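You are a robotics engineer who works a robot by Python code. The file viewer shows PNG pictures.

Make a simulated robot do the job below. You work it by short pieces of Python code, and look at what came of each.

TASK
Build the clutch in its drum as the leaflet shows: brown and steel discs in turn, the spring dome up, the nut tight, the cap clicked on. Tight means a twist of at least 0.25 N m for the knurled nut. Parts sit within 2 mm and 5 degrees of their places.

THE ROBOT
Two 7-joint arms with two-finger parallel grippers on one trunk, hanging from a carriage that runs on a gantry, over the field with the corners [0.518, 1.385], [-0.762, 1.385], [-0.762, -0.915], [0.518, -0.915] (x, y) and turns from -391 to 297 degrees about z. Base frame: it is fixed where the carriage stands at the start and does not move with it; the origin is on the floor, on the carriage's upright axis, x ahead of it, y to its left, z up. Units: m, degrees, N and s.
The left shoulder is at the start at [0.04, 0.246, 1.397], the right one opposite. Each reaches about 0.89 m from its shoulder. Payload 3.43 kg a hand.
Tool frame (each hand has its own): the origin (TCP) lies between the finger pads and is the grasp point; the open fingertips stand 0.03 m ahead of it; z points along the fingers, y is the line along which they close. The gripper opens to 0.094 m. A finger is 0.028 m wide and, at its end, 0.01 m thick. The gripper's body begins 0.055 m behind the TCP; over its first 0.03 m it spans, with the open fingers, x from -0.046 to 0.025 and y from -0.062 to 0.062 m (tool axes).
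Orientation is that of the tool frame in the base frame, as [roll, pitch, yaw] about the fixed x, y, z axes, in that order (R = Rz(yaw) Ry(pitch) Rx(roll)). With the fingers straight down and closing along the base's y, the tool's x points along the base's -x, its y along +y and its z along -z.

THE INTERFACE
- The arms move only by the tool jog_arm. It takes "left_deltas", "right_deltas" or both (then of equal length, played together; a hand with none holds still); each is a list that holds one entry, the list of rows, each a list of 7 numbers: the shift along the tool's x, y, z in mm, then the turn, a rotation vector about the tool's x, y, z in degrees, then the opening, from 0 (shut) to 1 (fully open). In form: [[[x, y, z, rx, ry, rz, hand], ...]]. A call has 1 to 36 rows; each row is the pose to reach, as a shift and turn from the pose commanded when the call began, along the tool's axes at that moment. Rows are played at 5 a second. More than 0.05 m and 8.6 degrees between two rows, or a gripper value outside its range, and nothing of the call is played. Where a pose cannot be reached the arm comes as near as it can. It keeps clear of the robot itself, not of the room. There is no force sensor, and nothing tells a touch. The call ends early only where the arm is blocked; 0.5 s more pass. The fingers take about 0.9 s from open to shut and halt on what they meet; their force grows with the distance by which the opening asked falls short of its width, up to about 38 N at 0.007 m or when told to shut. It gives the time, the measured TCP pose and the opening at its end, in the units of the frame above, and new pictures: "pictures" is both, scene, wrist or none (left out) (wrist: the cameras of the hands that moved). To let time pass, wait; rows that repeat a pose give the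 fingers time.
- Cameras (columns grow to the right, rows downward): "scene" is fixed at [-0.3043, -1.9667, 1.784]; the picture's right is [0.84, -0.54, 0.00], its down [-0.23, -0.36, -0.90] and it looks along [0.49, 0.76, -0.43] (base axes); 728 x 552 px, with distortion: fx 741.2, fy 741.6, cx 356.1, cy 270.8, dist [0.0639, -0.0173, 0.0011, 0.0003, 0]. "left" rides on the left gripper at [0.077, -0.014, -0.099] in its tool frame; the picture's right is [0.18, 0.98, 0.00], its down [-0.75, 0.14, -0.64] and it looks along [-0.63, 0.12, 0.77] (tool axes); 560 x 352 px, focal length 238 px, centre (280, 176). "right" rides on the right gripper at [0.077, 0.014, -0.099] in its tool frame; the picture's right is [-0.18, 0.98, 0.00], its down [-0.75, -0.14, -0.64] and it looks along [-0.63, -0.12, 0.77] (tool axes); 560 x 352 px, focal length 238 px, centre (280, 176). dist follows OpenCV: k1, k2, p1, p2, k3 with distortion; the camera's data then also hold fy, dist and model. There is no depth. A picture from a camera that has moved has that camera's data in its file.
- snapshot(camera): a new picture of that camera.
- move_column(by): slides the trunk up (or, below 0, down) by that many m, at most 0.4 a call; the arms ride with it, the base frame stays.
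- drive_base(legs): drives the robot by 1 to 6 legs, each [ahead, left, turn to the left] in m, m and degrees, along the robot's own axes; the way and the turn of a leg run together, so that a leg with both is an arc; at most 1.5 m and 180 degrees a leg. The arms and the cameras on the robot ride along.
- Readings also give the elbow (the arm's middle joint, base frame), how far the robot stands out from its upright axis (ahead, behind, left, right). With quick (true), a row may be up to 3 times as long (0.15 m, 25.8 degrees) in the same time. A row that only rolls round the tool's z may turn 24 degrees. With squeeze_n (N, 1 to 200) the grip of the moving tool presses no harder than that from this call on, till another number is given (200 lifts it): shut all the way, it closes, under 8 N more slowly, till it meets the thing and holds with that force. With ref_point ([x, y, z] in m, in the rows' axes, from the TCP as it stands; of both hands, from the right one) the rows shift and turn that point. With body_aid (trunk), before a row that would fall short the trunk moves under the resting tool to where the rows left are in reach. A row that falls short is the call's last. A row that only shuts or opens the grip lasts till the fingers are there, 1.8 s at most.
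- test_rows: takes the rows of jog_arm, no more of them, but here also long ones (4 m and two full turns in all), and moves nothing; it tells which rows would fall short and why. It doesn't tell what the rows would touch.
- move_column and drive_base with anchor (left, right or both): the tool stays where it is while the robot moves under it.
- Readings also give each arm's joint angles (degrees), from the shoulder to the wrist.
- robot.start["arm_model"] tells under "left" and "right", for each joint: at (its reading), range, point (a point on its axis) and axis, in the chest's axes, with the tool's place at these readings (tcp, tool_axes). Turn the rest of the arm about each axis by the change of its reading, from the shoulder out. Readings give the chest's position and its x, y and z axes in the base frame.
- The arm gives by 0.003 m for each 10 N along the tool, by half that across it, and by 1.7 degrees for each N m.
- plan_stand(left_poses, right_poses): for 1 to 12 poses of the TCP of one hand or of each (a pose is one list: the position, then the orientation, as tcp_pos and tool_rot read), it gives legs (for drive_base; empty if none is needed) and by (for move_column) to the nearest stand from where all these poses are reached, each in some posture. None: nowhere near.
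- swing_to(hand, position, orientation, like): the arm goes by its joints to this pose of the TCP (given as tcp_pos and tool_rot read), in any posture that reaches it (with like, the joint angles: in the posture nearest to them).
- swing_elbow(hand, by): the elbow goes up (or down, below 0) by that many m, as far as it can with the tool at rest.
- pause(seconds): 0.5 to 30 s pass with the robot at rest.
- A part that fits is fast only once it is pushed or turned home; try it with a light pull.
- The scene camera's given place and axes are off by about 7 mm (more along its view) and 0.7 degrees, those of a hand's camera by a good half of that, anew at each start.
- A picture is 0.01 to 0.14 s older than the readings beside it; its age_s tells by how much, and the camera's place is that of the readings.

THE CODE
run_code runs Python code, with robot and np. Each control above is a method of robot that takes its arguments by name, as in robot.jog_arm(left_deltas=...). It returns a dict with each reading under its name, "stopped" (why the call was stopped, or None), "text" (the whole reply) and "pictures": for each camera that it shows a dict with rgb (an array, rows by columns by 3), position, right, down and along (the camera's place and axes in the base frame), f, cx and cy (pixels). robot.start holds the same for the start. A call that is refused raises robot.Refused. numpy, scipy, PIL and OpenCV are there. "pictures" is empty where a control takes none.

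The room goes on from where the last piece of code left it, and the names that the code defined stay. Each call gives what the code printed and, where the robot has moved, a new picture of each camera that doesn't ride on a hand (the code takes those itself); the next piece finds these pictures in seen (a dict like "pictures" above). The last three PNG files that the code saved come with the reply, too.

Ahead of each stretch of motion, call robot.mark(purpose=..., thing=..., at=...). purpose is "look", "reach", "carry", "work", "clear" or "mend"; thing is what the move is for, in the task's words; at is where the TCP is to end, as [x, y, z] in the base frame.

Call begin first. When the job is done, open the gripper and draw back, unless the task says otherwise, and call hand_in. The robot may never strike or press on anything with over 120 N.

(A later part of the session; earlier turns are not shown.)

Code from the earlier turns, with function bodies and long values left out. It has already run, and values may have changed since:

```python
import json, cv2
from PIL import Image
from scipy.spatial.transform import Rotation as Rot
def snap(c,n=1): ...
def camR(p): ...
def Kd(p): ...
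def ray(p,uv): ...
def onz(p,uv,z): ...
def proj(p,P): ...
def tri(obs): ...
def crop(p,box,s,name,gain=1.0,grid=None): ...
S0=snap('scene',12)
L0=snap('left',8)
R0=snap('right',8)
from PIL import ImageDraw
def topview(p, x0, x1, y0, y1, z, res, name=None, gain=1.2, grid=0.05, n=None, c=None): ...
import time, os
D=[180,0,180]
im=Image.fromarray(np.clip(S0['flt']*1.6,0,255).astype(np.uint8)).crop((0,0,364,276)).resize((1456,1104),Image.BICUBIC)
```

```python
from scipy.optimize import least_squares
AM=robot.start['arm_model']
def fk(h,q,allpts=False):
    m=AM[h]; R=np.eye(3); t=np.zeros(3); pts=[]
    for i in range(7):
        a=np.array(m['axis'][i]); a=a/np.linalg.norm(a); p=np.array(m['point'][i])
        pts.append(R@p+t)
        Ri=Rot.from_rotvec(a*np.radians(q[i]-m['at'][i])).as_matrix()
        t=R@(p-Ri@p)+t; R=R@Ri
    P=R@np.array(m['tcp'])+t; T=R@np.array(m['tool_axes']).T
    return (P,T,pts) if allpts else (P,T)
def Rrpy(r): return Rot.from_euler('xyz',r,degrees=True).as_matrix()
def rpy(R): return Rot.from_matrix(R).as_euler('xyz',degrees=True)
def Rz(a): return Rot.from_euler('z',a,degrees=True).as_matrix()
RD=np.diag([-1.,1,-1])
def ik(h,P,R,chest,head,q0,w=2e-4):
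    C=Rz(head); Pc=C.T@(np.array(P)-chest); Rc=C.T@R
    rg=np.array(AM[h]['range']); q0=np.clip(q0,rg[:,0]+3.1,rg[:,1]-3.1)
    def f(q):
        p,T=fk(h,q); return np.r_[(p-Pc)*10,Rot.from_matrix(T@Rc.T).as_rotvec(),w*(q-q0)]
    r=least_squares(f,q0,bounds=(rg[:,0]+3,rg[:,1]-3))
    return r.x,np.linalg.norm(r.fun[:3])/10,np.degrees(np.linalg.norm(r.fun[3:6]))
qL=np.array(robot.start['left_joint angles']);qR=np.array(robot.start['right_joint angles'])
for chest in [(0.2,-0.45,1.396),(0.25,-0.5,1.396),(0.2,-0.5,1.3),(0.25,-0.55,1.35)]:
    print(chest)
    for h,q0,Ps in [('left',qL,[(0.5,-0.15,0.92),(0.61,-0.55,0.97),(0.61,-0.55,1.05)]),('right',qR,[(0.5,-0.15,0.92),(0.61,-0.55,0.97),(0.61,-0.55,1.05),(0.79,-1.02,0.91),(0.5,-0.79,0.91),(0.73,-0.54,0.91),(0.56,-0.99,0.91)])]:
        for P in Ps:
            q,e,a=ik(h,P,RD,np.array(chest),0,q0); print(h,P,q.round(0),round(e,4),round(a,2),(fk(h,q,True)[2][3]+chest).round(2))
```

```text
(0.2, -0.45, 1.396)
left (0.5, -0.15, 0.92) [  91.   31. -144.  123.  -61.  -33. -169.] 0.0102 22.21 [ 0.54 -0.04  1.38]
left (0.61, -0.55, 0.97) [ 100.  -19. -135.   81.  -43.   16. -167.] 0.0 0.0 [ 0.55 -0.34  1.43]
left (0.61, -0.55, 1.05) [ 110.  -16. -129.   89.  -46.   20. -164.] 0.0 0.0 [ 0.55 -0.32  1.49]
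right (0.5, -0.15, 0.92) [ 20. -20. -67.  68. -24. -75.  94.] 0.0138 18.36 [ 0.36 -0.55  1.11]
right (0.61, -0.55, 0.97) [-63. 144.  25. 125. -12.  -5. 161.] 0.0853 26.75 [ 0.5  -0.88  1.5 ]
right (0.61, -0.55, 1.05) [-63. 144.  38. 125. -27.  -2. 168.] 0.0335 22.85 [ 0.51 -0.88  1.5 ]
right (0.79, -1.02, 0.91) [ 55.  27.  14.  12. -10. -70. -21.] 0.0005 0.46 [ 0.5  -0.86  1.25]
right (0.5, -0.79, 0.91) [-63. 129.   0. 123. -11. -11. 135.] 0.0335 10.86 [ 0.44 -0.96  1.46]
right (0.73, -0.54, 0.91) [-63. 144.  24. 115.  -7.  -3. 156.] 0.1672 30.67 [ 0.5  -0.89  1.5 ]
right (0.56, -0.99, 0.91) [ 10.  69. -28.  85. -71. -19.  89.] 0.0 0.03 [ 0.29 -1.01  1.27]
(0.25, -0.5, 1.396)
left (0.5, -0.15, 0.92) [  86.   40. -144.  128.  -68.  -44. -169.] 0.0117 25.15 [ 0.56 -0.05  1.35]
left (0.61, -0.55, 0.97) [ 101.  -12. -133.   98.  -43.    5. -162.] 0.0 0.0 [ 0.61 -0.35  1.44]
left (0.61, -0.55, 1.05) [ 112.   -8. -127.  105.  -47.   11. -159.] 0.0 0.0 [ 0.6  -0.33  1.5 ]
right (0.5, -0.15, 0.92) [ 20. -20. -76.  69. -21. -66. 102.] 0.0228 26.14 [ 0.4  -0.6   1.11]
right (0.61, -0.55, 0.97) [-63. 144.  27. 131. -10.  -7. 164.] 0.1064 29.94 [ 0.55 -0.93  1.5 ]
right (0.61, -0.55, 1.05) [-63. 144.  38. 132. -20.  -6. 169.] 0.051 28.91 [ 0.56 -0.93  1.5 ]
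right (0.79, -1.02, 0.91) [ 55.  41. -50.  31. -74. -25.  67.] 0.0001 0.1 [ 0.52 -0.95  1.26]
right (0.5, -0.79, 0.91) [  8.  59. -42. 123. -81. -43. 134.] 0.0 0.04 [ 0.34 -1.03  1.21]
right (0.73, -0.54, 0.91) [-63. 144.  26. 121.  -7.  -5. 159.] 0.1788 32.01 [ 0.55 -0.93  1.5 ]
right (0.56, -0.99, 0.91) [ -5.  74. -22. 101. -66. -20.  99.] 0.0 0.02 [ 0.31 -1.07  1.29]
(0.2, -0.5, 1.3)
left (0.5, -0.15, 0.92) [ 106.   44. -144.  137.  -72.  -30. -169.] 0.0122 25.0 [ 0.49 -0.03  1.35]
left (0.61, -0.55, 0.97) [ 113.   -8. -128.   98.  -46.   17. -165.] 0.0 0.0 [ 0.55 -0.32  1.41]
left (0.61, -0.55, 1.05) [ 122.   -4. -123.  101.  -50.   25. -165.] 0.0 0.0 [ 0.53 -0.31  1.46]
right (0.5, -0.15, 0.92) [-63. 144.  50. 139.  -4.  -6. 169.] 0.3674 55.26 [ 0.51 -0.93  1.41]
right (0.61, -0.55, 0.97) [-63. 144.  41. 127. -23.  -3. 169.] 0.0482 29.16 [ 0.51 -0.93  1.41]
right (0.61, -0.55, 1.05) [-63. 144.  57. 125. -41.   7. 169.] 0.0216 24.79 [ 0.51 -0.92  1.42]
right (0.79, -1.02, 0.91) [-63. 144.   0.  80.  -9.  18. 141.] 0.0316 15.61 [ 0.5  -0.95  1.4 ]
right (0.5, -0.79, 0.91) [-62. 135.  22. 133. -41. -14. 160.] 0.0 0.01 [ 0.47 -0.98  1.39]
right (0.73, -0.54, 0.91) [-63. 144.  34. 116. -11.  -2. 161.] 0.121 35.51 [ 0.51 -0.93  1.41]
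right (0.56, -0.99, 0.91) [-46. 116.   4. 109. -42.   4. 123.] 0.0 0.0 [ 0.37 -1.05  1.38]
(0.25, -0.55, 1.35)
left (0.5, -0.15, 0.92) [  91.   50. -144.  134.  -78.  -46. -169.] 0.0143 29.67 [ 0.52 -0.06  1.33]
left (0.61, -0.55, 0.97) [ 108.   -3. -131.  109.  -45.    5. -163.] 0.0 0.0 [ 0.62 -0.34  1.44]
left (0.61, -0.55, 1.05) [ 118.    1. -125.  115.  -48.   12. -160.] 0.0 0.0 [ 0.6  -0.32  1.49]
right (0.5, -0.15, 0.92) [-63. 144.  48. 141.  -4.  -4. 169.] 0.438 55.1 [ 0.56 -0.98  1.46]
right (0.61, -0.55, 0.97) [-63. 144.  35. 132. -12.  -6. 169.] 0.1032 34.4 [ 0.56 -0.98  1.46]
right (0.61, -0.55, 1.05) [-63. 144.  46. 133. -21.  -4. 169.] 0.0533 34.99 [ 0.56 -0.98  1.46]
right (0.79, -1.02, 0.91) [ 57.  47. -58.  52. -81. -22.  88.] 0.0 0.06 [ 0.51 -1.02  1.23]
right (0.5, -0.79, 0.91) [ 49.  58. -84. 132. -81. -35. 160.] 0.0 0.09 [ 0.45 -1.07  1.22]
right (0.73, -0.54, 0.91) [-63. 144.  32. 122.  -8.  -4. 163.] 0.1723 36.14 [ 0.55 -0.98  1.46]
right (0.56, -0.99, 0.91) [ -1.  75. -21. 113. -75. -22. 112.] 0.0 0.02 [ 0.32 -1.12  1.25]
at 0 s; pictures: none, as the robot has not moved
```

```python
def rod(a,t):
    c,s=np.cos(t),np.sin(t);x,y,z=a;C=1-c
    return np.array([[c+x*x*C,x*y*C-z*s,x*z*C+y*s],[y*x*C+z*s,c+y*y*C,y*z*C-x*s],[z*x*C-y*s,z*y*C+x*s,c+z*z*C]])
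MM={h:dict(ax=[np.array(a)/np.linalg.norm(a) for a in AM[h]['axis']],pt=[np.array(p) for p in AM[h]['point']],at=np.array(AM[h]['at']),rg=np.array(AM[h]['range']),tcp=np.array(AM[h]['tcp']),T=np.array(AM[h]['tool_axes']).T) for h in AM}
def fkj(h,q):
    m=MM[h];R=np.eye(3);t=np.zeros(3);pts=[];axs=[]
    for i in range(7):
        p=m['pt'][i];pts.append(R@p+t);axs.append(R@m['ax'][i])
        Ri=rod(m['ax'][i],np.radians(q[i]-m['at'][i]));t=R@(p-Ri@p)+t;R=R@Ri
    P=R@m['tcp']+t;T=R@m['T'];pts=np.array(pts);axs=np.array(axs)
    J=np.vstack([np.cross(axs,P-pts).T,axs.T]);return P,T,J,pts
def ik2(h,Pc,Rc,q0,it=60,mid=0.0):
    q=np.array(q0,float);rg=MM[h]['rg']
    for k in range(it):
        P,T,J,pts=fkj(h,q);e=np.r_[Pc-P,0.3*Rot.from_matrix(Rc@T.T).as_rotvec()];J=J.copy();J[3:]*=0.3
        Ji=J.T@np.linalg.inv(J@J.T+1e-4*np.eye(6));dq=np.degrees(Ji@e)
        if mid and k<it-8:
            mg=np.minimum(q-rg[:,0],rg[:,1]-q);g=np.sign(rg.mean(1)-q)*np.exp(-np.maximum(mg,-20)/15);g[6]=0
            dq+=(np.eye(7)-np.linalg.pinv(J)@J)@g*mid
        dq*=min(1,12/np.abs(dq).max());q+=dq
        if not mid and np.linalg.norm(e)<1e-5:break
    mg=np.minimum(q-rg[:,0],rg[:,1]-q)
    return q,np.linalg.norm(e),mg[:6].min(),pts[3]
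for dz in (-0.45,-0.35):
  print('dz',dz)
  for dx in (0.25,0.35,0.45,0.55):
    for dy in (0.1,0,-0.15,-0.3,-0.5):
        q,e,m,el=ik2('right',np.array([dx,dy,dz]),RD,qR,80,25)
        print(dx,dy,q.round(0),round(e,4),round(m),el.round(2))
```

```text
dz -0.45
0.25 0.1 [-82. 205.  48. 101. -44.  -1. 213.] 0.0 -58 [ 0.34 -0.08  0.02]
0.25 0 [-85. 189.  47. 116. -47. -13. 208.] 0.0 -42 [ 0.37 -0.17  0.01]
0.25 -0.15 [-81. 167.  33. 130. -39. -24. 191.] 0.0 -20 [ 0.37 -0.31  0.03]
0.25 -0.3 [-72. 137.  15. 132. -29. -25. 156.] 0.0 -6 [ 0.29 -0.47  0.05]
0.25 -0.5 [ -3.  96. -42. 115. -46. -11. 108.] 0.0 29 [ 0.06 -0.59  0.02]
0.35 0.1 [-83. 200.  46.  88. -44.   8. 199.] 0.0 -53 [ 0.35 -0.11  0.02]
0.35 0 [-84. 183.  47. 103. -47.  -3. 192.] 0.0 -36 [ 0.38 -0.2   0.01]
0.35 -0.15 [-81. 160.  39. 116. -43. -11. 177.] 0.0 -15 [ 0.37 -0.34  0.03]
0.35 -0.3 [-72. 142.  21. 118. -32. -10. 156.] 0.0 -6 [ 0.31 -0.45  0.06]
0.35 -0.5 [-60. 120.   5. 103. -31.   3. 123.] 0.0 6 [ 0.2  -0.54  0.06]
0.45 0.1 [-84. 202.  39.  70. -39.  21. 190.] 0.0 -55 [ 0.35 -0.1   0.01]
0.45 0 [-84. 184.  45.  85. -45.   9. 181.] 0.0 -37 [ 0.38 -0.2   0.01]
0.45 -0.15 [-82. 162.  41.  98. -43.   2. 168.] 0.0 -16 [ 0.37 -0.33  0.02]
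0.45 -0.3 [-74. 148.  26. 101. -33.   4. 153.] 0.0 -8 [ 0.33 -0.41  0.05]
0.45 -0.5 [-70. 135.  10.  87. -25.  17. 131.] 0.0 -4 [ 0.28 -0.48  0.05]
0.55 0.1 [-90. 211.  13.  44. -19.  44. 198.] 0.0 -64 [ 0.33 -0.07 -0.03]
0.55 0 [-86. 193.  32.  61. -36.  28. 176.] 0.0 -46 [ 0.37 -0.16 -0.  ]
0.55 -0.15 [-85. 169.  40.  75. -43.  16. 159.] 0.0 -22 [ 0.38 -0.29  0.  ]
0.55 -0.3 [-80. 156.  28.  78. -34.  19. 149.] 0.0 -14 [ 0.36 -0.37  0.03]
0.55 -0.5 [-81. 147.  10.  63. -18.  33. 139.] 0.0 -15 [ 0.33 -0.42  0.01]
dz -0.35
0.25 0.1 [-73. 198.  63. 111. -55.   5. 216.] 0.0 -51 [ 0.34 -0.12  0.08]
0.25 0 [-75. 182.  61. 126. -58.  -5. 213.] 0.0 -35 [ 0.37 -0.21  0.07]
0.25 -0.15 [-71. 157.  48. 143. -54. -15. 198.] 0.0 -10 [ 0.35 -0.36  0.08]
0.25 -0.3 [-51. 127.  17. 145. -47. -16. 161.] 0.0 -1 [ 0.22 -0.51  0.11]
0.25 -0.5 [  7. 112. -44. 126. -48.  -2. 115.] 0.0 18 [ 0.05 -0.57  0.11]
0.35 0.1 [-75. 193.  60.  97. -55.  11. 200.] 0.0 -46 [ 0.36 -0.14  0.07]
0.35 0 [-76. 176.  60. 112. -58.   3. 195.] 0.0 -29 [ 0.37 -0.24  0.07]
0.35 -0.15 [-69. 154.  47. 127. -52.  -3. 182.] 0.0 -7 [ 0.34 -0.37  0.09]
0.35 -0.3 [-55. 134.  25. 129. -46.  -3. 158.] 0.0 11 [ 0.26 -0.48  0.12]
0.35 -0.5 [-31. 113.  -3. 112. -50.   6. 120.] 0.0 32 [ 0.13 -0.56  0.1 ]
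0.45 0.1 [-76. 194.  54.  79. -53.  21. 186.] 0.0 -47 [ 0.36 -0.14  0.06]
0.45 0 [-76. 177.  57.  94. -57.  11. 180.] 0.0 -30 [ 0.37 -0.24  0.06]
0.45 -0.15 [-71. 157.  47. 108. -52.   7. 170.] 0.0 -10 [ 0.35 -0.36  0.09]
0.45 -0.3 [-61. 141.  31. 110. -46.   9. 153.] 0.0 5 [ 0.29 -0.45  0.11]
0.45 -0.5 [-53. 127.  12.  95. -42.  18. 125.] 0.0 13 [ 0.23 -0.51  0.1 ]
0.55 0.1 [-77. 205.  34.  55. -38.  42. 184.] 0.0 -58 [ 0.34 -0.09  0.04]
0.55 0 [-78. 185.  48.  70. -53.  26. 169.] 0.0 -38 [ 0.37 -0.19  0.05]
0.55 -0.15 [-76. 163.  49.  84. -54.  18. 157.] 0.0 -16 [ 0.37 -0.32  0.06]
0.55 -0.3 [-69. 150.  34.  87. -46.  21. 146.] 0.0 -3 [ 0.33 -0.4   0.09]
0.55 -0.5 [-66. 142.  16.  72. -36.  33. 128.] 0.0 0 [ 0.3  -0.45  0.08]
at 0 s; pictures: none, as the robot has not moved
```

```python
qM=qL.copy();qM[6]=152
for dz in (-0.5,-0.4,-0.3):
  print('dz',dz)
  for dx in (0.25,0.35,0.45,0.55):
    for dy in (0.2,0.1,0,-0.15,-0.3,-0.5):
        q,e,m,el=ik2('right',np.array([dx,dy,dz]),RD,qM,100,25)
        print(dx,dy,q.round(0),round(e,4),round(m),el.round(2))
```

```text
dz -0.5
0.25 0.2 [  58.  -25. -106.   64.  -76.  -25.  180.] 0.0 -2 [ 0.28 -0.07 -0.16]
0.25 0.1 [  69.  -12. -116.   90.  -69.  -21.  192.] 0.0 11 [ 0.34 -0.15 -0.13]
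0.25 0 [  73.    3. -120.  106.  -65.  -25.  192.] 0.0 19 [ 0.36 -0.24 -0.12]
0.25 -0.15 [  69.   34. -118.  121.  -63.  -35.  173.] 0.0 21 [ 0.31 -0.41 -0.12]
0.25 -0.3 [  53.   67. -100.  123.  -57.  -35.  137.] 0.0 21 [ 0.17 -0.55 -0.1 ]
0.25 -0.5 [ 36.  88. -84. 108. -44. -14. 103.] 0.0 36 [ 0.07 -0.58 -0.03]
0.35 0.2 [ 54. -26. -87.  42. -76. -35. 153.] 0.0 -3 [ 0.28 -0.07 -0.17]
0.35 0.1 [  71.  -10. -113.   76.  -67.  -13.  177.] 0.0 13 [ 0.35 -0.16 -0.12]
0.35 0 [  75.    6. -117.   93.  -63.  -16.  177.] 0.0 21 [ 0.36 -0.25 -0.1 ]
0.35 -0.15 [  74.   32. -115.  107.  -61.  -23.  162.] 0.0 23 [ 0.33 -0.4  -0.1 ]
0.35 -0.3 [  67.   58. -107.  109.  -59.  -23.  137.] 0.0 25 [ 0.23 -0.52 -0.09]
0.35 -0.5 [ 56.  76. -94.  94. -54. -10. 105.] 0.0 30 [ 0.13 -0.57 -0.06]
0.45 0.2 [  72.  -43. -164.   28.  -37.   41.  191.] 0.0 -20 [ 0.26 -0.01 -0.1 ]
0.45 0.1 [  70.  -14. -110.   51.  -67.   -6.  157.] 0.0 9 [ 0.34 -0.14 -0.12]
0.45 0 [  75.    3. -114.   73.  -62.   -7.  161.] 0.0 22 [ 0.37 -0.24 -0.1 ]
0.45 -0.15 [  76.   26. -114.   88.  -60.  -11.  151.] 0.0 24 [ 0.34 -0.37 -0.09]
0.45 -0.3 [  74.   47. -109.   90.  -58.  -11.  132.] 0.0 26 [ 0.28 -0.47 -0.08]
0.45 -0.5 [  69.   61. -103.   74.  -57.   -1.  103.] 0.0 27 [ 0.21 -0.53 -0.08]
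0.55 0.2 [  70.  -40. -192.   20.    1.   54.  222.] 0.0423 -45 [ 0.27 -0.04 -0.15]
0.55 0.1 [  71.  -32. -169.   19.  -32.   48.  182.] 0.0 -22 [ 0.3  -0.06 -0.12]
0.55 0 [  73.   -9. -116.   38.  -63.    7.  143.] 0.0 14 [ 0.35 -0.17 -0.11]
0.55 -0.15 [  76.   16. -113.   61.  -60.    1.  138.] 0.0 24 [ 0.36 -0.31 -0.09]
0.55 -0.3 [  76.   33. -111.   64.  -59.    1.  124.] 0.0 25 [ 0.33 -0.4  -0.09]
0.55 -0.5 [  73.   40. -113.   40.  -57.   16.   98.] 0.0 27 [ 0.3  -0.44 -0.09]
dz -0.4
0.25 0.2 [  83.  -28. -110.   81.  -73.   -4.  200.] 0.0 -5 [ 0.32 -0.06 -0.05]
0.25 0.1 [  90.  -15. -115.  104.  -66.   -6.  208.] 0.0 8 [ 0.36 -0.13 -0.01]
0.25 0 [  93.   -1. -120.  121.  -62.  -12.  208.] 0.0 22 [ 0.38 -0.22  0.  ]
0.25 -0.15 [  91.   30. -124.  136.  -64.  -23.  191.] 0.0 8 [ 0.35 -0.39 -0.01]
0.25 -0.3 [  81.   71. -114.  138.  -69.  -26.  153.] 0.0 6 [ 0.17 -0.56 -0.03]
0.25 -0.5 [ 32. 100. -68. 120. -55.  -9. 109.] 0.0 24 [ 0.03 -0.58  0.03]
0.35 0.2 [  84.  -26. -111.   66.  -71.    3.  184.] 0.0 -3 [ 0.33 -0.07 -0.04]
0.35 0.1 [  91.  -11. -116.   91.  -64.    0.  191.] 0.0 12 [ 0.37 -0.16 -0.01]
0.35 0 [  94.    5. -119.  107.  -61.   -5.  190.] 0.0 23 [ 0.38 -0.25  0.01]
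0.35 -0.15 [  93.   32. -121.  121.  -63.  -12.  175.] 0.0 21 [ 0.34 -0.4  -0.  ]
0.35 -0.3 [  89.   61. -116.  122.  -67.  -15.  148.] 0.0 17 [ 0.23 -0.53 -0.02]
0.35 -0.5 [ 73.  84. -96. 105. -68.  -8. 109.] 0.0 16 [ 0.1  -0.58 -0.02]
0.45 0.2 [  85.  -34. -125.   39.  -65.   21.  169.] 0.0 -11 [ 0.3  -0.03 -0.04]
0.45 0.1 [  89.  -12. -116.   70.  -65.    8.  174.] 0.0 11 [ 0.37 -0.15 -0.02]
0.45 0 [  92.    4. -119.   88.  -62.    3.  174.] 0.0 22 [ 0.38 -0.24 -0.  ]
0.45 -0.15 [  93.   28. -119.  101.  -62.   -3.  162.] 0.0 22 [ 0.35 -0.38  0.  ]
0.45 -0.3 [  92.   50. -117.  103.  -64.   -5.  141.] 0.0 20 [ 0.28 -0.49 -0.01]
0.45 -0.5 [  88.   68. -112.   86.  -66.    1.  108.] 0.0 18 [ 0.19 -0.55 -0.02]
0.55 0.2 [  70.  -40. -193.    4.   -1.   71.  220.] 0.008 -46 [ 0.29 -0.03 -0.08]
0.55 0.1 [  87.  -25. -132.   36.  -61.   30.  159.] 0.0 -2 [ 0.34 -0.08 -0.04]
0.55 0 [  89.   -3. -119.   60.  -64.   13.  156.] 0.0 20 [ 0.38 -0.2  -0.02]
0.55 -0.15 [  91.   19. -119.   77.  -62.    8.  149.] 0.0 22 [ 0.37 -0.33 -0.01]
0.55 -0.3 [  91.   37. -118.   78.  -63.    6.  132.] 0.0 21 [ 0.33 -0.43 -0.01]
0.55 -0.5 [  88.   49. -117.   58.  -65.   13.  103.] 0.0 19 [ 0.28 -0.48 -0.02]
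dz -0.3
0.25 0.2 [ 107.  -28. -106.   92.  -65.   14.  211.] 0.0 -5 [ 0.32 -0.06  0.07]
0.25 0.1 [ 110.  -14. -109.  114.  -60.    9.  217.] 0.0 9 [ 0.35 -0.14  0.1 ]
0.25 0 [ 112.    0. -114.  130.  -58.    3.  216.] 0.0 14 [ 0.36 -0.22  0.12]
0.25 -0.15 [ 113.   29. -123.  147.  -62.   -6.  201.] 0.0 -3 [ 0.33 -0.39  0.1 ]
0.25 -0.3 [ 112.   73. -124.  150.  -78.   -8.  164.] 0.0 -6 [ 0.16 -0.56  0.03]
0.25 -0.5 [ 14. 118. -44. 130. -52.   4. 117.] 0.0 14 [ 0.03 -0.56  0.14]
0.35 0.2 [ 105.  -26. -111.   77.  -66.   19.  195.] 0.0 -3 [ 0.33 -0.07  0.06]
0.35 0.1 [ 109.  -10. -114.  100.  -60.   14.  200.] 0.0 13 [ 0.36 -0.16  0.09]
0.35 0 [ 111.    5. -117.  116.  -59.    8.  198.] 0.0 25 [ 0.36 -0.25  0.11]
0.35 -0.15 [ 111.   32. -122.  130.  -63.    2.  183.] 0.0 14 [ 0.33 -0.4   0.09]
0.35 -0.3 [ 112.   63. -124.  131.  -73.   -1.  155.] 0.0 11 [ 0.21 -0.53  0.05]
0.35 -0.5 [ 88.  89. -94. 111. -84.  -2. 113.] 0.0 0 [ 0.08 -0.58 -0.  ]
0.45 0.2 [ 103.  -30. -120.   54.  -65.   30.  178.] 0.0 -7 [ 0.32 -0.05  0.05]
0.45 0.1 [ 106.  -11. -117.   80.  -62.   20.  182.] 0.0 12 [ 0.36 -0.15  0.08]
0.45 0 [ 108.    5. -119.   97.  -60.   15.  181.] 0.0 24 [ 0.37 -0.25  0.09]
0.45 -0.15 [ 110.   29. -122.  110.  -63.    9.  168.] 0.0 21 [ 0.34 -0.38  0.09]
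0.45 -0.3 [ 110.   51. -124.  111.  -69.    6.  147.] 0.0 15 [ 0.26 -0.49  0.06]
0.45 -0.5 [ 110.   70. -122.   93.  -76.    6.  111.] 0.0 8 [ 0.18 -0.56  0.03]
0.55 0.2 [  98.  -41. -164.   29.  -26.   65.  198.] 0.0 -18 [ 0.29 -0.02  0.  ]
0.55 0.1 [ 101.  -20. -126.   49.  -64.   33.  164.] 0.0 3 [ 0.35 -0.11  0.04]
0.55 0 [ 104.   -1. -122.   71.  -63.   24.  164.] 0.0 21 [ 0.37 -0.21  0.07]
0.55 -0.15 [ 106.   20. -123.   85.  -64.   17.  154.] 0.0 20 [ 0.36 -0.34  0.07]
0.55 -0.3 [ 106.   39. -124.   86.  -67.   14.  137.] 0.0 17 [ 0.31 -0.44  0.06]
0.55 -0.5 [ 104.   51. -125.   66.  -72.   17.  105.] 0.0 12 [ 0.27 -0.49  0.04]
at 0 s; pictures: none, as the robot has not moved
```

```python
LOG=[]
def show(r):
    print('stopped',r.get('stopped'),'clock',r.get('clock'))
    for h in ('left','right'):
        print(h,r[h+'_tcp_pos'],r[h+'_tool_rot'],r[h+'_opening'],r[h+'_joint angles'])
    print(r.get('chest position'),r.get('robot x, y, heading'))
robot.mark(purpose='reach',thing='hub',at=[0.50,-0.152,0.925])
r=robot.drive_base(legs=[[0.23,-0.55,0]]); last=r; LOG.append(r)
print(r['text'])
L1=snap('left',8);R1=snap('right',8);S1=snap('scene',8)
for q in (L1,R1): print({k:v for k,v in q.items() if k not in('rgb','flt')})
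crop(L1,(0,0,560,240),2.8,'a.png',1.3,20);crop(R1,(0,0,560,240),2.8,'b.png',1.3,20)
```

```text
clock: 3.6
left_tcp_pos: [0.548, -0.5929, 1.2741]
left_tool_rot: [179.9, 0.0, 179.8]
left_opening: 0.094
left_joint angles: [136.6, 4.0, -106.3, 117.0, -55.9, 35.5, -152.8]
left_elbow: [0.5117, -0.3111, 1.6369]
right_tcp_pos: [0.5731, -0.9124, 1.2042]
right_tool_rot: [179.9, -0.1, 179.8]
right_opening: 0.094
right_joint angles: [-16.1, 124.4, 14.2, 133.8, -62.8, 19.8, 147.9]
right_elbow: [0.3521, -1.076, 1.5789]
trunk travel left (down, up): [-0.55, 0.231]
robot x, y, heading: [0.2297, -0.5492, -0.2]
stands out: [0.396, 0.094, 0.316, 0.606]
chest position: [0.2303, -0.5507, 1.3968]
chest axes: [[1.0, -0.001, 0.0001], [0.001, 1.0, -0.0001], [-0.0001, 0.0001, 1.0]]
{'position': array([ 0.4719, -0.6078,  1.3718]), 'right': array([-0.1819,  0.9833, -0.0008]), 'down': array([0.7543, 0.1401, 0.6415]), 'along': array([ 0.6308,  0.116 , -0.7671]), 'f': 238.5, 'cx': 280.0, 'cy': 176.0, 'age_s': 0.04, 'cam': 'left'}
{'position': array([ 0.495 , -0.8964,  1.3049]), 'right': array([0.1863, 0.9825, 0.0012]), 'down': array([ 0.7534, -0.1436,  0.6416]), 'along': array([ 0.6306, -0.1187, -0.767 ]), 'f': 238.5, 'cx': 280.0, 'cy': 176.0, 'age_s': 0.038, 'cam': 'right'}
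at 4 s; pictures: scene, a.png, b.png
```

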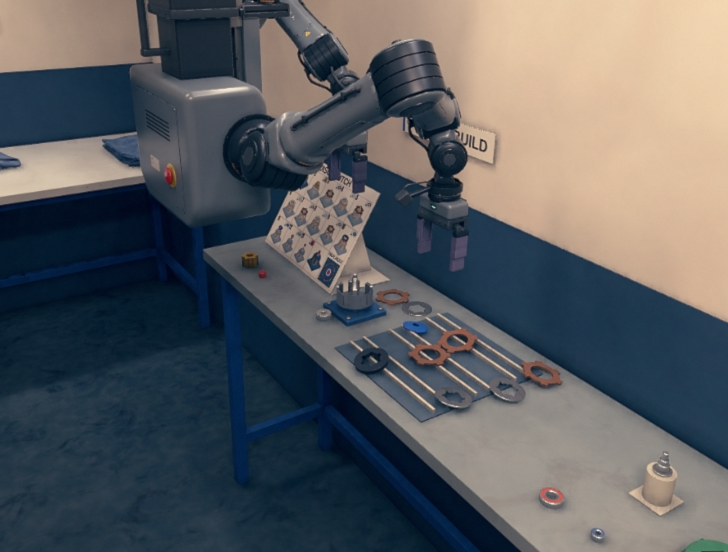

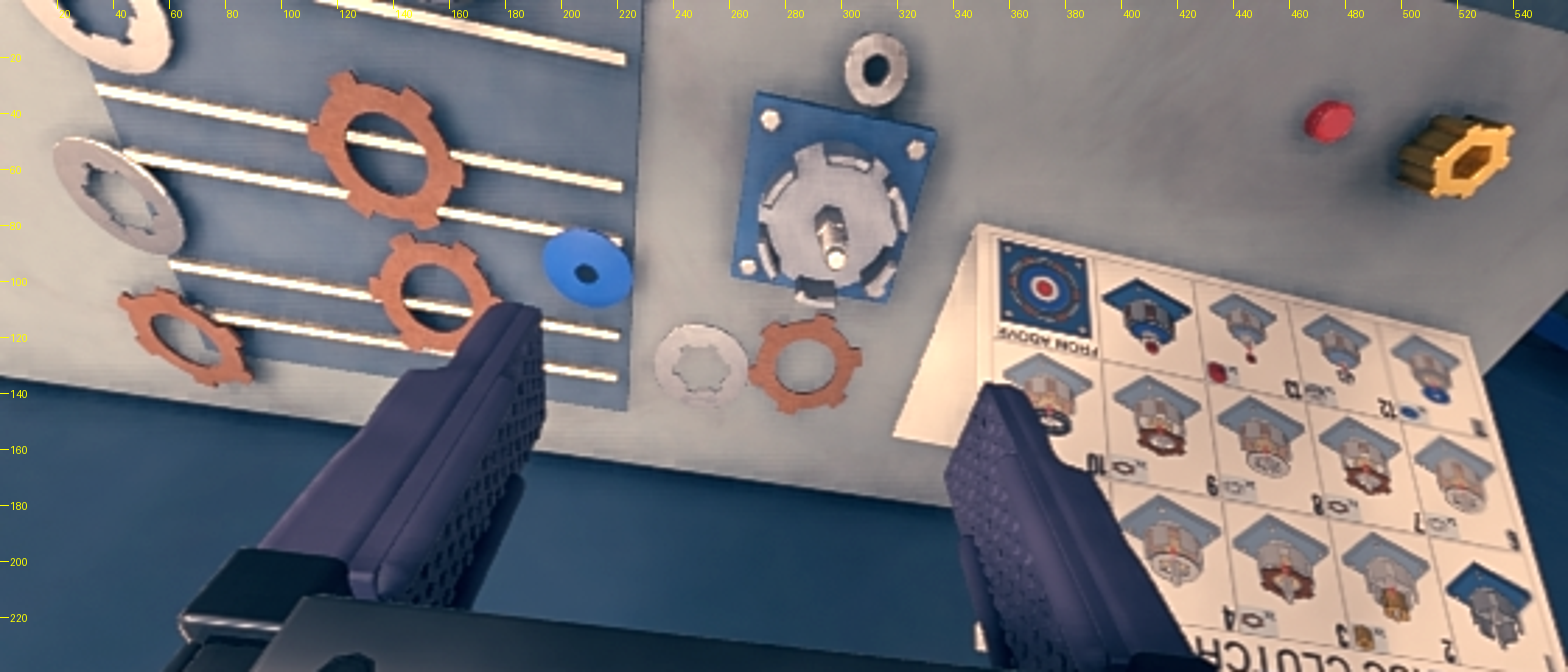

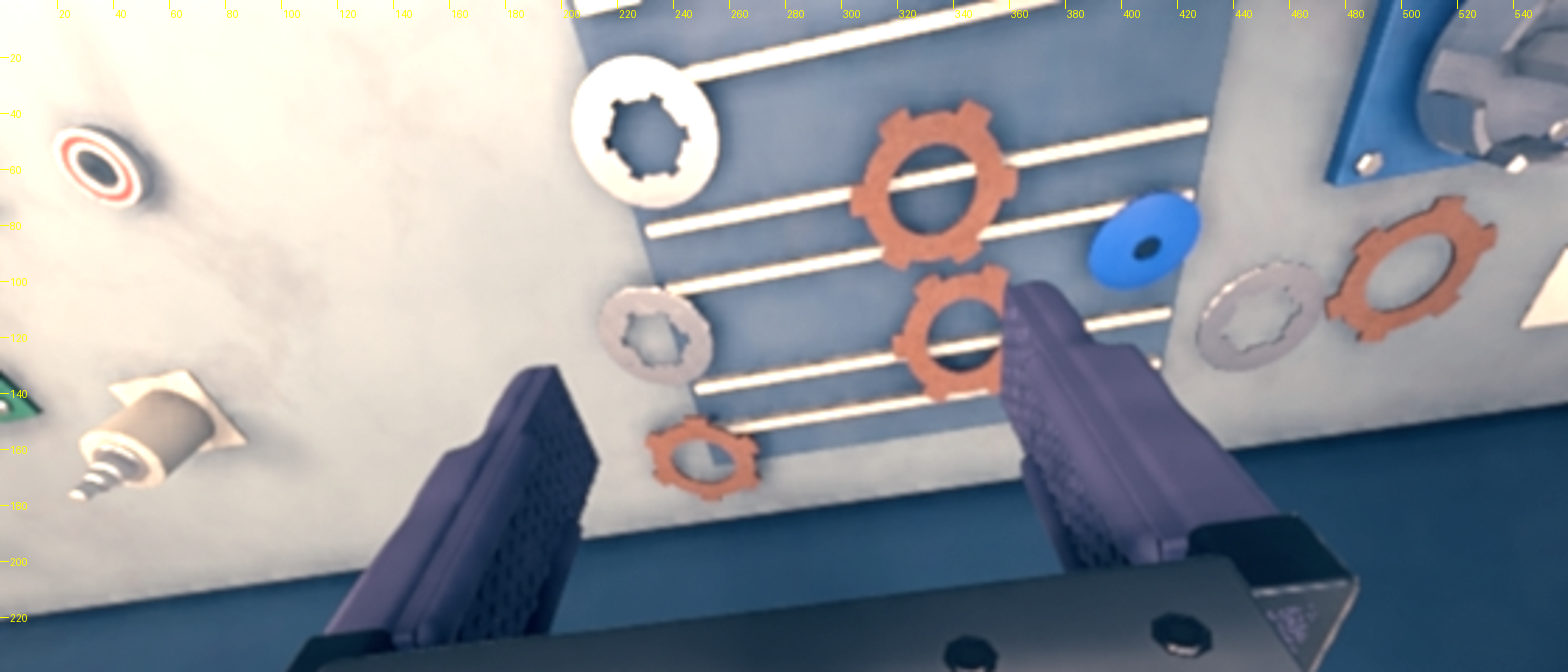

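```python
L1=snap('left',16)
src=np.float32([[524,120],[349,80],[342,222],[560,240]])
# leaflet plane through triangulated corners
tl,_=tri([(S0,(306.3,153.5)),(R0,(526,313))]); tr,_=tri([(S0,(380.5,193.3)),(L0,(28,274))])
bl=tri([(S0,(265,240)),(L0,(266,166)),(R0,(465,151)),(L1,(524,120))])[0]; br=tri([(S0,(331,294)),(L0,(88,136)),(R0,(268,173)),(L1,(349,80))])[0]
print(tl,tr,bl,br)
def planeview(p,o,ex,ey,W,H,name,gain=1.1):
    u,v=np.meshgrid(np.linspace(-.02,1.02,W),np.linspace(-.02,1.02,H))
    P=o+u[...,None]*ex+v[...,None]*ey
    uv=proj(p,P.reshape(-1,3)).reshape(H,W,2).astype(np.float32)
    out=cv2.remap(p['flt'].astype(np.float32),uv[...,0],uv[...,1],cv2.INTER_CUBIC)
    Image.fromarray(np.clip(out*gain,0,255).astype(np.uint8)).save(name)
planeview(L1,tl,br-bl,bl-tl,1500,1100,'a.png')
crop(L1,(225,5,345,155),8,'b.png',1.2,10)
```

```text
[ 0.7716 -0.0167  1.14  ] [ 0.7541 -0.447   1.1406] [ 0.6146 -0.0202  0.8838] [ 0.6024 -0.4409  0.8812]
at 4 s; pictures: a.png, b.png
```

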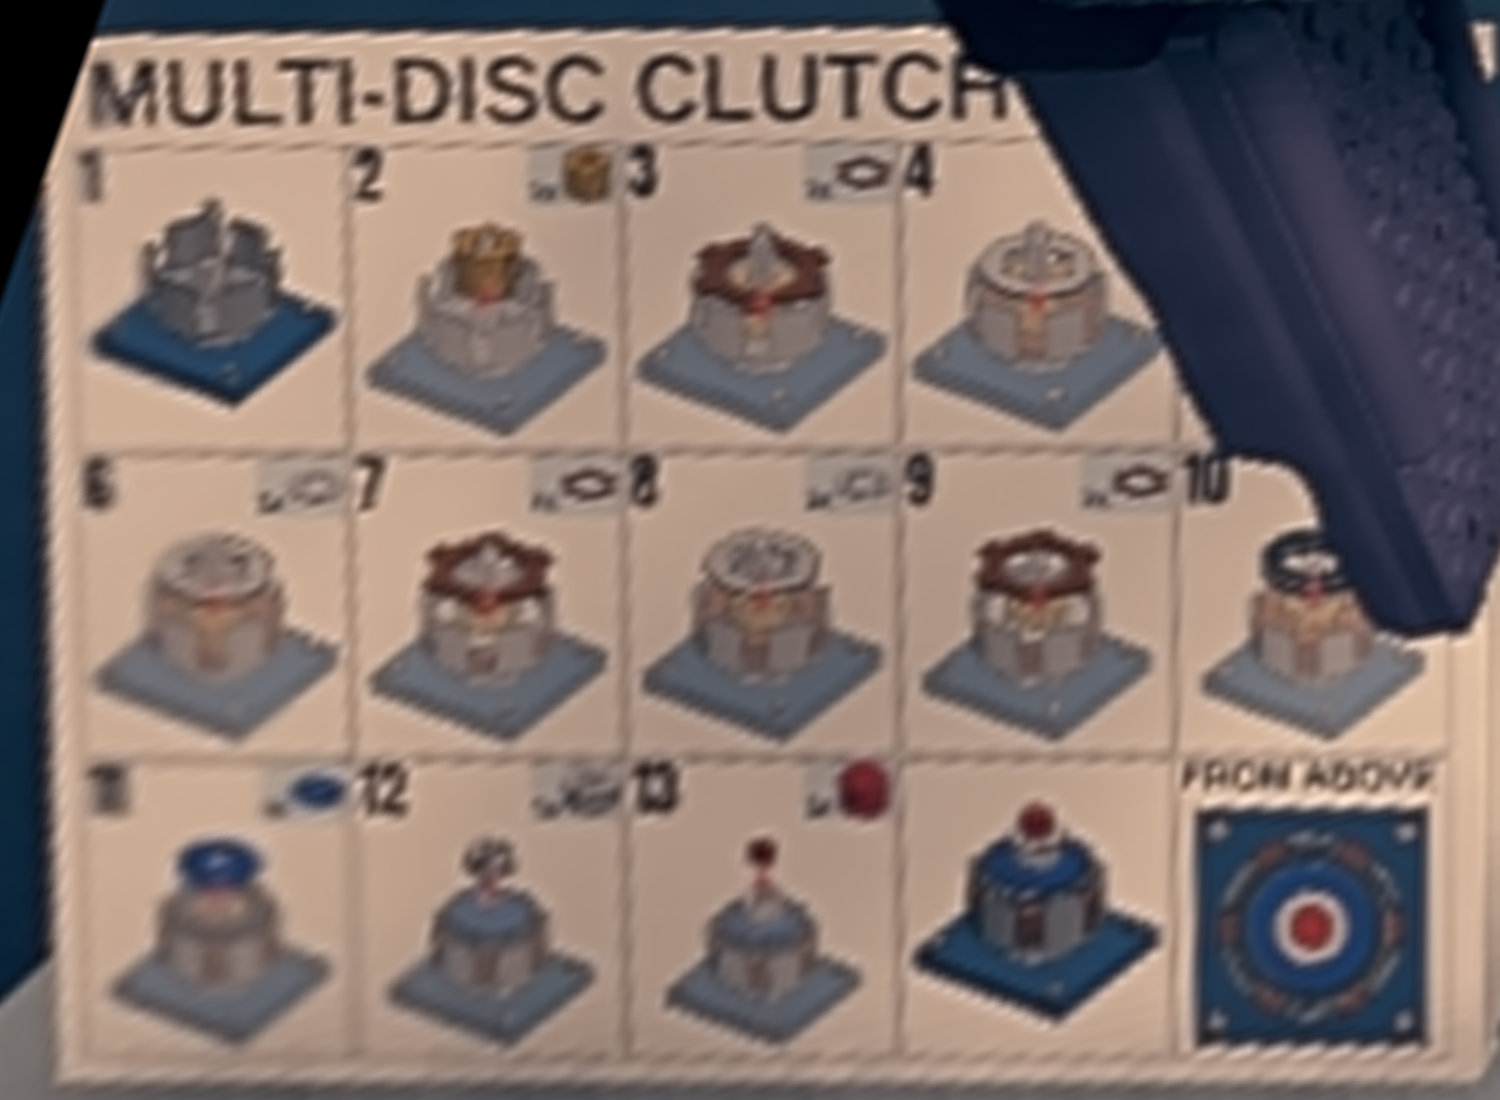

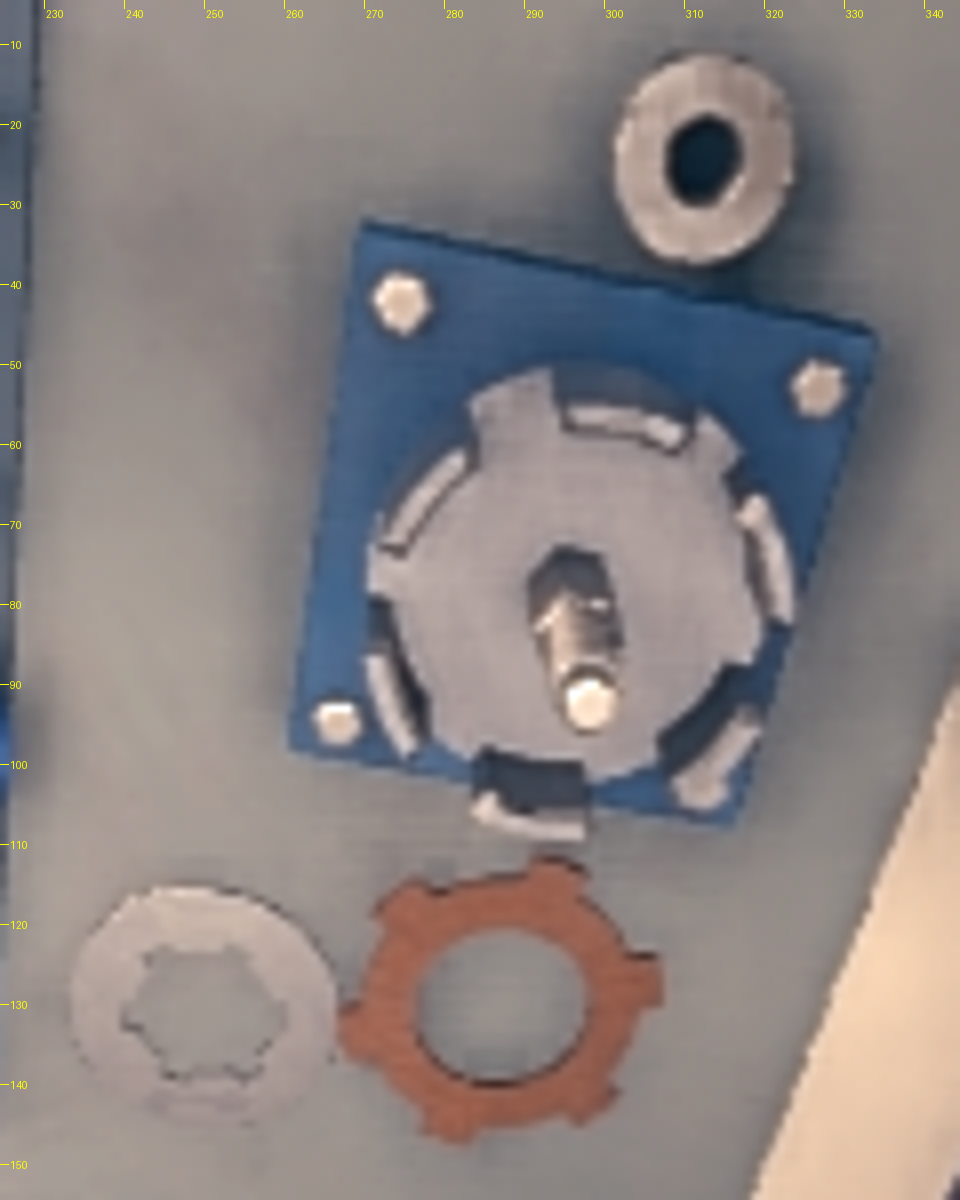

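```python
def tile(ims,name,cols=None):
    cols=cols or len(ims); w=max(i.width for i in ims);h=max(i.height for i in ims);rows=(len(ims)+cols-1)//cols
    o=Image.new('RGB',(w*cols,h*rows))
    for k,i in enumerate(ims): o.paste(i,((k%cols)*w,(k//cols)*h))
    o.save(name)
print(tri([(S0,(250,256)),(L0,(212.5,122)),(R0,(413,116)),(L1,(524.3,56.5))]))
print(tri([(S0,(354.2,274.0)),(R0,(213,214)),(L1,(298.3,92.5))]))
print(tri([(S0,(348,317.3)),(L0,(-1,111)),(L1,(274.6,42.3))]))
print(tri([(S0,(328.5,302.3)),(L0,(48,117.5)),(R0,(235.5,166)),(L1,(326.7,53))]))
print(tri([(S0,(380,308)),(R1,(488,57)),(L1,(266.7,94.7))]))
tile([topview(p,0.46,0.54,-0.19,-0.11,0.912,0.0002,grid=0.01) for p in (L0,R0,L1)]+[topview(L1,0.53,0.69,-0.63,-0.47,z,0.0004,grid=0.02) for z in (0.89,0.90,0.93)],'a.png',3)
```

```text
(array([ 0.5005, -0.1514,  0.9061]), [array([-0.3,  0.3]), array([ 1.1, -0.8]), array([-3.6,  1.5]), array([3. , 0.7])])
(array([ 0.6077, -0.5497,  0.9808]), [array([1.1, 0. ]), array([-0.2,  0.6]), array([ 1.6, -1.7])])
(array([ 0.5604, -0.5988,  0.8962]), [array([ 2. , -0.9]), array([-0.7, -2.1]), array([ 1.5, -0.4])])
(array([ 0.5598, -0.5021,  0.8943]), [array([ 1.3, -0.4]), array([ 1.3, -1.5]), array([-1.3,  1.1]), array([ 1.8, -0.8])])
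(array([ 0.6523, -0.5985,  0.8978]), [array([ 0.4, -1.7]), array([-4.1,  1.3]), array([ 1.7, -1.8])])
at 4 s; pictures: a.png
```

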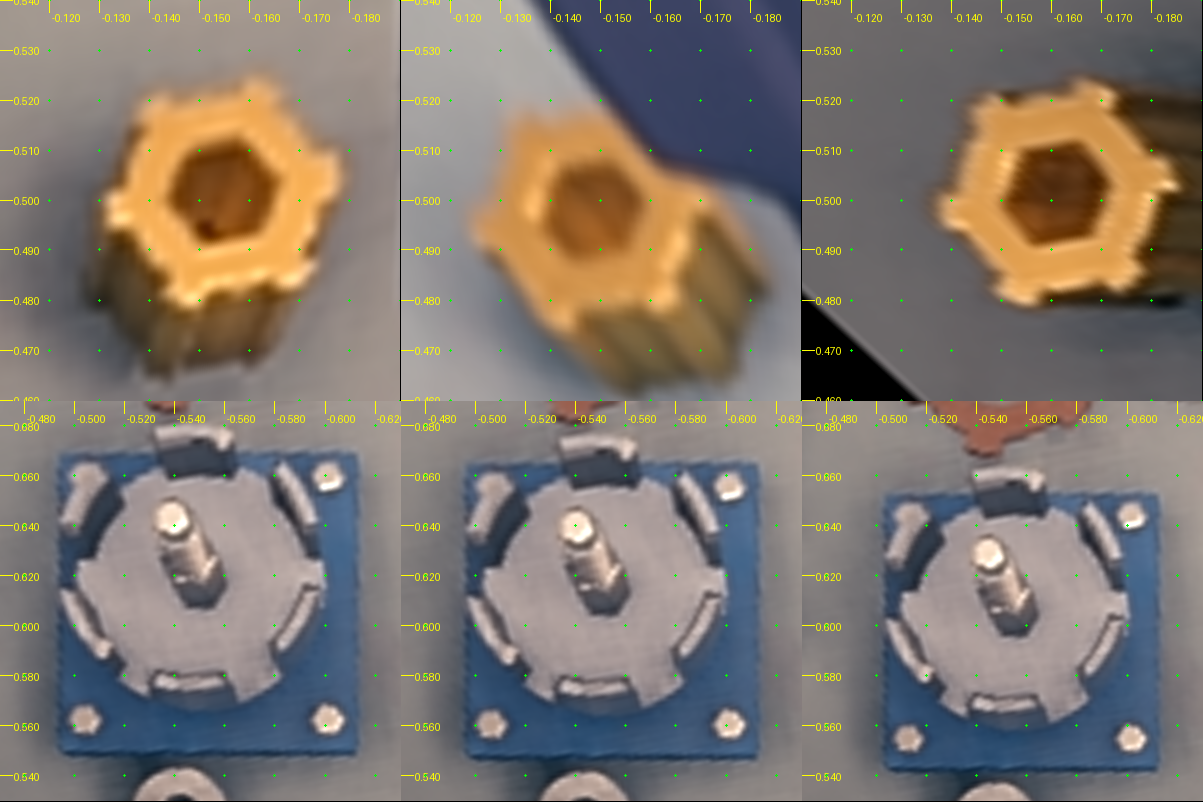

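```python
CH=np.array([0.230,-0.550,1.396])
def Ry_(psi): return Rz(psi)@RD
def solve(h,P,R,q0):
    q,e,m,el=ik2(h,np.array(P)-CH,R,q0,100,25); return q,e,m,el+CH
qt,e,m,el=solve('left',[0.5005,-0.152,0.985],Ry_(279),[80,60,-110,120,-60,-20,40]);print(qt.round(1),e,m,el)
for P,ps in [([0.5005,-0.152,0.925],279),([0.55,-0.35,1.04],290),([0.608,-0.55,1.04],300),([0.608,-0.55,0.95],300),([0.495,-0.24,0.91],300),([0.52,-0.38,1.04],300)]:
    print(P,solve('left',P,Ry_(ps),qt))
for s in np.linspace(0,1,11):
    q=qL+(qt-qL)*s;P,T,J,pts=fkj('left',q);print((P+CH).round(3),T[:,2].round(2),(pts[3]+CH).round(2))
print(rpy(Ry_(279)))
```

```text
[ 59.   86.2 -89.9 127.5 -65.8 -19.8  46. ] 3.824958530718025e-16 16.546715756387243 [0.316  0.0322 1.3684]
[0.5005, -0.152, 0.925] (array([ 48.8692,  81.25  , -89.1231, 119.6807, -56.4951, -23.7733,
        40.1353]), np.float64(3.148996615543358e-16), np.float64(24.319288219561628), array([0.3324, 0.0263, 1.3422]))
[0.55, -0.35, 1.04] (array([ 100.289 ,   42.9142, -122.6211,  132.5941,  -65.7056,  -11.1453,
        105.1069]), np.float64(2.505831833834885e-16), np.float64(11.405949315732016), array([ 0.5348, -0.0924,  1.427 ]))
[0.608, -0.55, 1.04] (array([ 101.0234,    5.1981, -118.8463,  106.6823,  -60.3655,    2.9165,
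        129.4344]), np.float64(2.17151292644863e-16), np.float64(23.634542605970886), array([ 0.6065, -0.3004,  1.4462]))
[0.608, -0.55, 0.95] (array([  85.3176,    5.252 , -118.2432,   96.5037,  -61.9487,   -7.7513,
        120.4919]), np.float64(1.645367046138424e-16), np.float64(22.051305716309102), array([ 0.6076, -0.3002,  1.3536]))
[0.495, -0.24, 0.91] (array([  57.8761,   68.1493, -101.8712,  123.0226,  -58.645 ,  -31.6069,
         77.1089]), np.float64(4.441334323791968e-16), np.float64(20.97737605220034), array([ 0.3975, -0.0007,  1.3084]))
[0.52, -0.38, 1.04] (array([ 100.4249,   35.7797, -123.4005,  136.5456,  -64.5606,  -13.1724,
        125.2811]), np.float64(1.5281893094022084e-16), np.float64(7.454391824729413), array([ 0.5585, -0.1269,  1.4316]))
[ 0.548 -0.593  1.272] [ 0.  0. -1.] [ 0.51 -0.31  1.64]
[ 0.568 -0.583  1.264] [-0.04 -0.13 -0.99] [ 0.54 -0.26  1.6 ]
[ 0.591 -0.566  1.249] [-0.05 -0.25 -0.97] [ 0.55 -0.21  1.56]
[ 0.612 -0.54   1.227] [-0.05 -0.34 -0.94] [ 0.56 -0.17  1.51]
[ 0.629 -0.505  1.197] [-0.02 -0.39 -0.92] [ 0.55 -0.13  1.47]
[ 0.638 -0.461  1.16 ] [ 0.01 -0.41 -0.91] [ 0.53 -0.09  1.43]
[ 0.637 -0.41   1.118] [ 0.04 -0.4  -0.92] [ 0.5  -0.05  1.39]
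[ 0.623 -0.352  1.076] [ 0.07 -0.34 -0.94] [ 0.46 -0.02  1.37]
[ 0.595 -0.288  1.036] [ 0.07 -0.26 -0.96] [0.41 0.   1.36]
[ 0.554 -0.221  1.004] [ 0.05 -0.14 -0.99] [0.36 0.02 1.36]
[ 0.5   -0.152  0.985] [ 0. -0. -1.] [0.32 0.03 1.37]
[180.   0.  99.]
at 4 s; pictures: none, as the robot has not moved
```

```python
from scipy.interpolate import CubicSpline, PchipInterpolator
CMD={'left':[np.array([0.548,-0.593,1.273]),RD.copy(),1.0],'right':[np.array([0.573,-0.911,1.2045]),RD.copy(),1.0]}
WMAX=0.094
def tilt_yaw(R):
    # R = Tilt * Rz(psi) * RD
    z=-R[:,2]; ax=np.cross([0,0,1],z); s=np.linalg.norm(ax)
    tv=ax/s*np.arctan2(s,z[2]) if s>1e-9 else np.zeros(3)
    M=Rot.from_rotvec(-tv).as_matrix()@R@RD.T
    return np.degrees(tv[:2]),np.degrees(np.arctan2(M[1,0],M[0,0]))
def mkR(psi,tv=(0,0)): return Rot.from_rotvec(np.radians([tv[0],tv[1],0])).as_matrix()@Rz(psi)@RD
ST={'left':np.array([0.548,-0.593,1.273,0,0,0,1.0]),'right':np.array([0.573,-0.911,1.2045,0,0,0,1.0])}  # x y z psi tx ty open
def W(P,psi,tv=(0,0),op=1.0): return np.r_[P,psi,tv,op].astype(float)
def path(h,wps,v=0.03,wv=8.0,n=None,ease=3,start=None,slow_end=0):
    # smooth path through waypoints; v m per row, wv deg per row
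    A=np.array([ST[h] if start is None else start]+[np.array(w,float) for w in wps])
    def cost(D): return np.maximum(np.linalg.norm(D[:,:3],axis=1)/v,np.linalg.norm(D[:,3:6],axis=1)/wv)
    t=np.r_[0,np.cumsum(np.maximum(cost(np.diff(A,axis=0)),0.3))]
    f=PchipInterpolator(t,A,axis=0); tt=np.linspace(0,t[-1],800); B=f(tt)
    c=np.r_[0,np.cumsum(np.maximum(cost(np.diff(B,axis=0)),1e-4))]
    if n is None: n=int(np.ceil(c[-1]+ease*0.9+slow_end*0.5))
    n=max(n,1); k=np.arange(n)+.5
    sp=np.minimum(1,np.minimum(k/max(ease,1e-6)+.15,(n-k)/max(ease+slow_end,1e-6)+.08)); s=np.cumsum(sp)/sp.sum()*c[-1]
    out=f(np.interp(s,c,tt)); out[-1]=A[-1]; return out
def rows_of(h,S,base=None):
    b=ST[h] if base is None else base; R0_=mkR(b[3],b[4:6]); rows=[]
    for s in S:
        d=R0_.T@(s[:3]-b[:3])*1000; rv=Rot.from_matrix(R0_.T@mkR(s[3],s[4:6])).as_rotvec(degrees=True)
        rows.append([float(x) for x in np.r_[d,rv,np.clip(s[6],0,1)]])
    return rows
def test(h,S):
    r=robot.test_rows(**{h+'_deltas':[rows_of(h,S)]}); print(r['text']); return r
HIST=[]
def play(h,S,quiet=False,**kw):
    global last
    r=robot.jog_arm(**{h+'_deltas':[rows_of(h,S)]},**kw); last=r
    ST[h]=np.array(S[-1]).copy(); HIST.append((h,ST[h].copy(),r))
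    if not quiet: rep(h,r)
    return r
def rep(h,r):
    R=Rrpy(r[h+'_tool_rot']); Rc=mkR(ST[h][3],ST[h][4:6])
    print(h,'stopped:',r['stopped'],'t',r['clock'],'cmd',ST[h].round(4),'\n  err mm',((np.array(r[h+'_tcp_pos'])-ST[h][:3])*1000).round(1),'deg',Rot.from_matrix(R@Rc.T).as_rotvec(degrees=True).round(2),'open',r[h+'_opening'],'q',r[h+'_joint angles'],'chest',r['chest position'])
    extra=[l for l in r['text'].split('\n') if not any(l.startswith(k) for k in ('clock','left_','right_','trunk','robot x','stands','chest'))]
    if extra: print('  ',extra)
S=path('left',[W([0.52,-0.36,1.13],150),W([0.5005,-0.152,0.99],279,op=0.75)],wv=8.3,n=36,ease=2)
print(len(S),np.abs(np.diff(np.r_[0,S[:,3]])).max())
t=test('left',S)
```

```text
36 8.096343586767489
left hand would fall short: row 20, 21, 22, 23 (row 20: joint 4, 5 at its end (1 is at the shoulder); short by 0.011 m and 5.0 degrees; another posture of the arm reaches the last pose; with body_aid the robot looks for a place from which the rows are in reach)
at 4 s; pictures: scene
```

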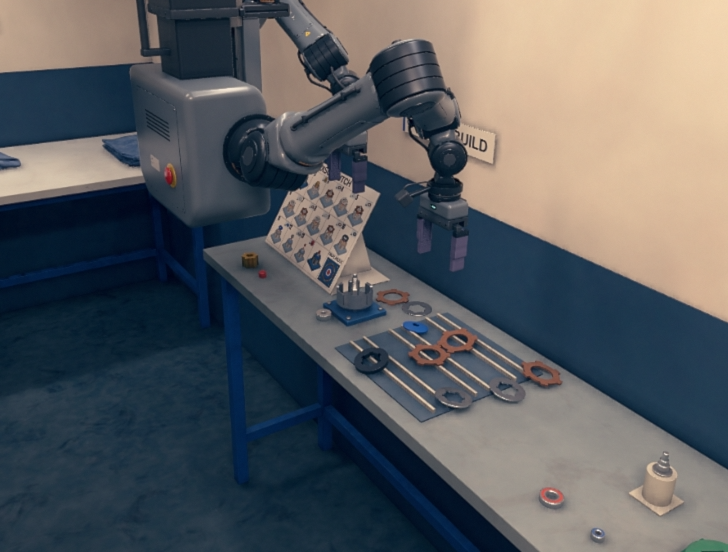

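```python
S=path('left',[W([0.545,-0.44,1.08],140),W([0.52,-0.27,1.015],220,op=0.85),W([0.5005,-0.152,0.99],279,op=0.75)],wv=8.3,n=36,ease=2)
print(len(S),np.abs(np.diff(np.r_[0,S[:,3]])).max())
t=test('left',S)
```

```text
36 8.09634358676746
left hand would fall short: row 23, 24, 25, 26, 27, 28, 29, 30, 31, 32, 33, 34, 35, 36 (row 23: joint 3, 7 at its end (1 is at the shoulder); short by 0.012 m and 181.0 degrees; another posture of the arm reaches the last pose; with body_aid the robot looks for a place from which the rows are in reach)
at 4 s; pictures: scene
```

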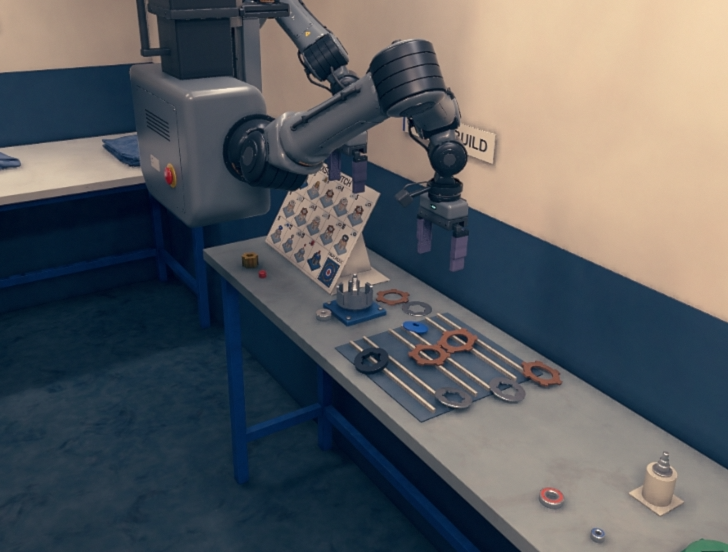

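```python
def rows_of(h,S,base=None):
    b=ST[h] if base is None else base; R0_=mkR(b[3],b[4:6]); rows=[]; pv=np.zeros(3)
    for s in S:
        d=R0_.T@(s[:3]-b[:3])*1000; rv=Rot.from_matrix(R0_.T@mkR(s[3],s[4:6])).as_rotvec(degrees=True)
        a=np.linalg.norm(rv)
        if a>1e-6:
            alt=rv*(a-360)/a
            if np.linalg.norm(alt-pv)<np.linalg.norm(rv-pv): rv=alt
        pv=rv
        rows.append([float(x) for x in np.r_[d,rv,np.clip(s[6],0,1)]])
    return rows
t=test('left',S)
```

```text
every row is in reach
at 4 s; pictures: scene
```

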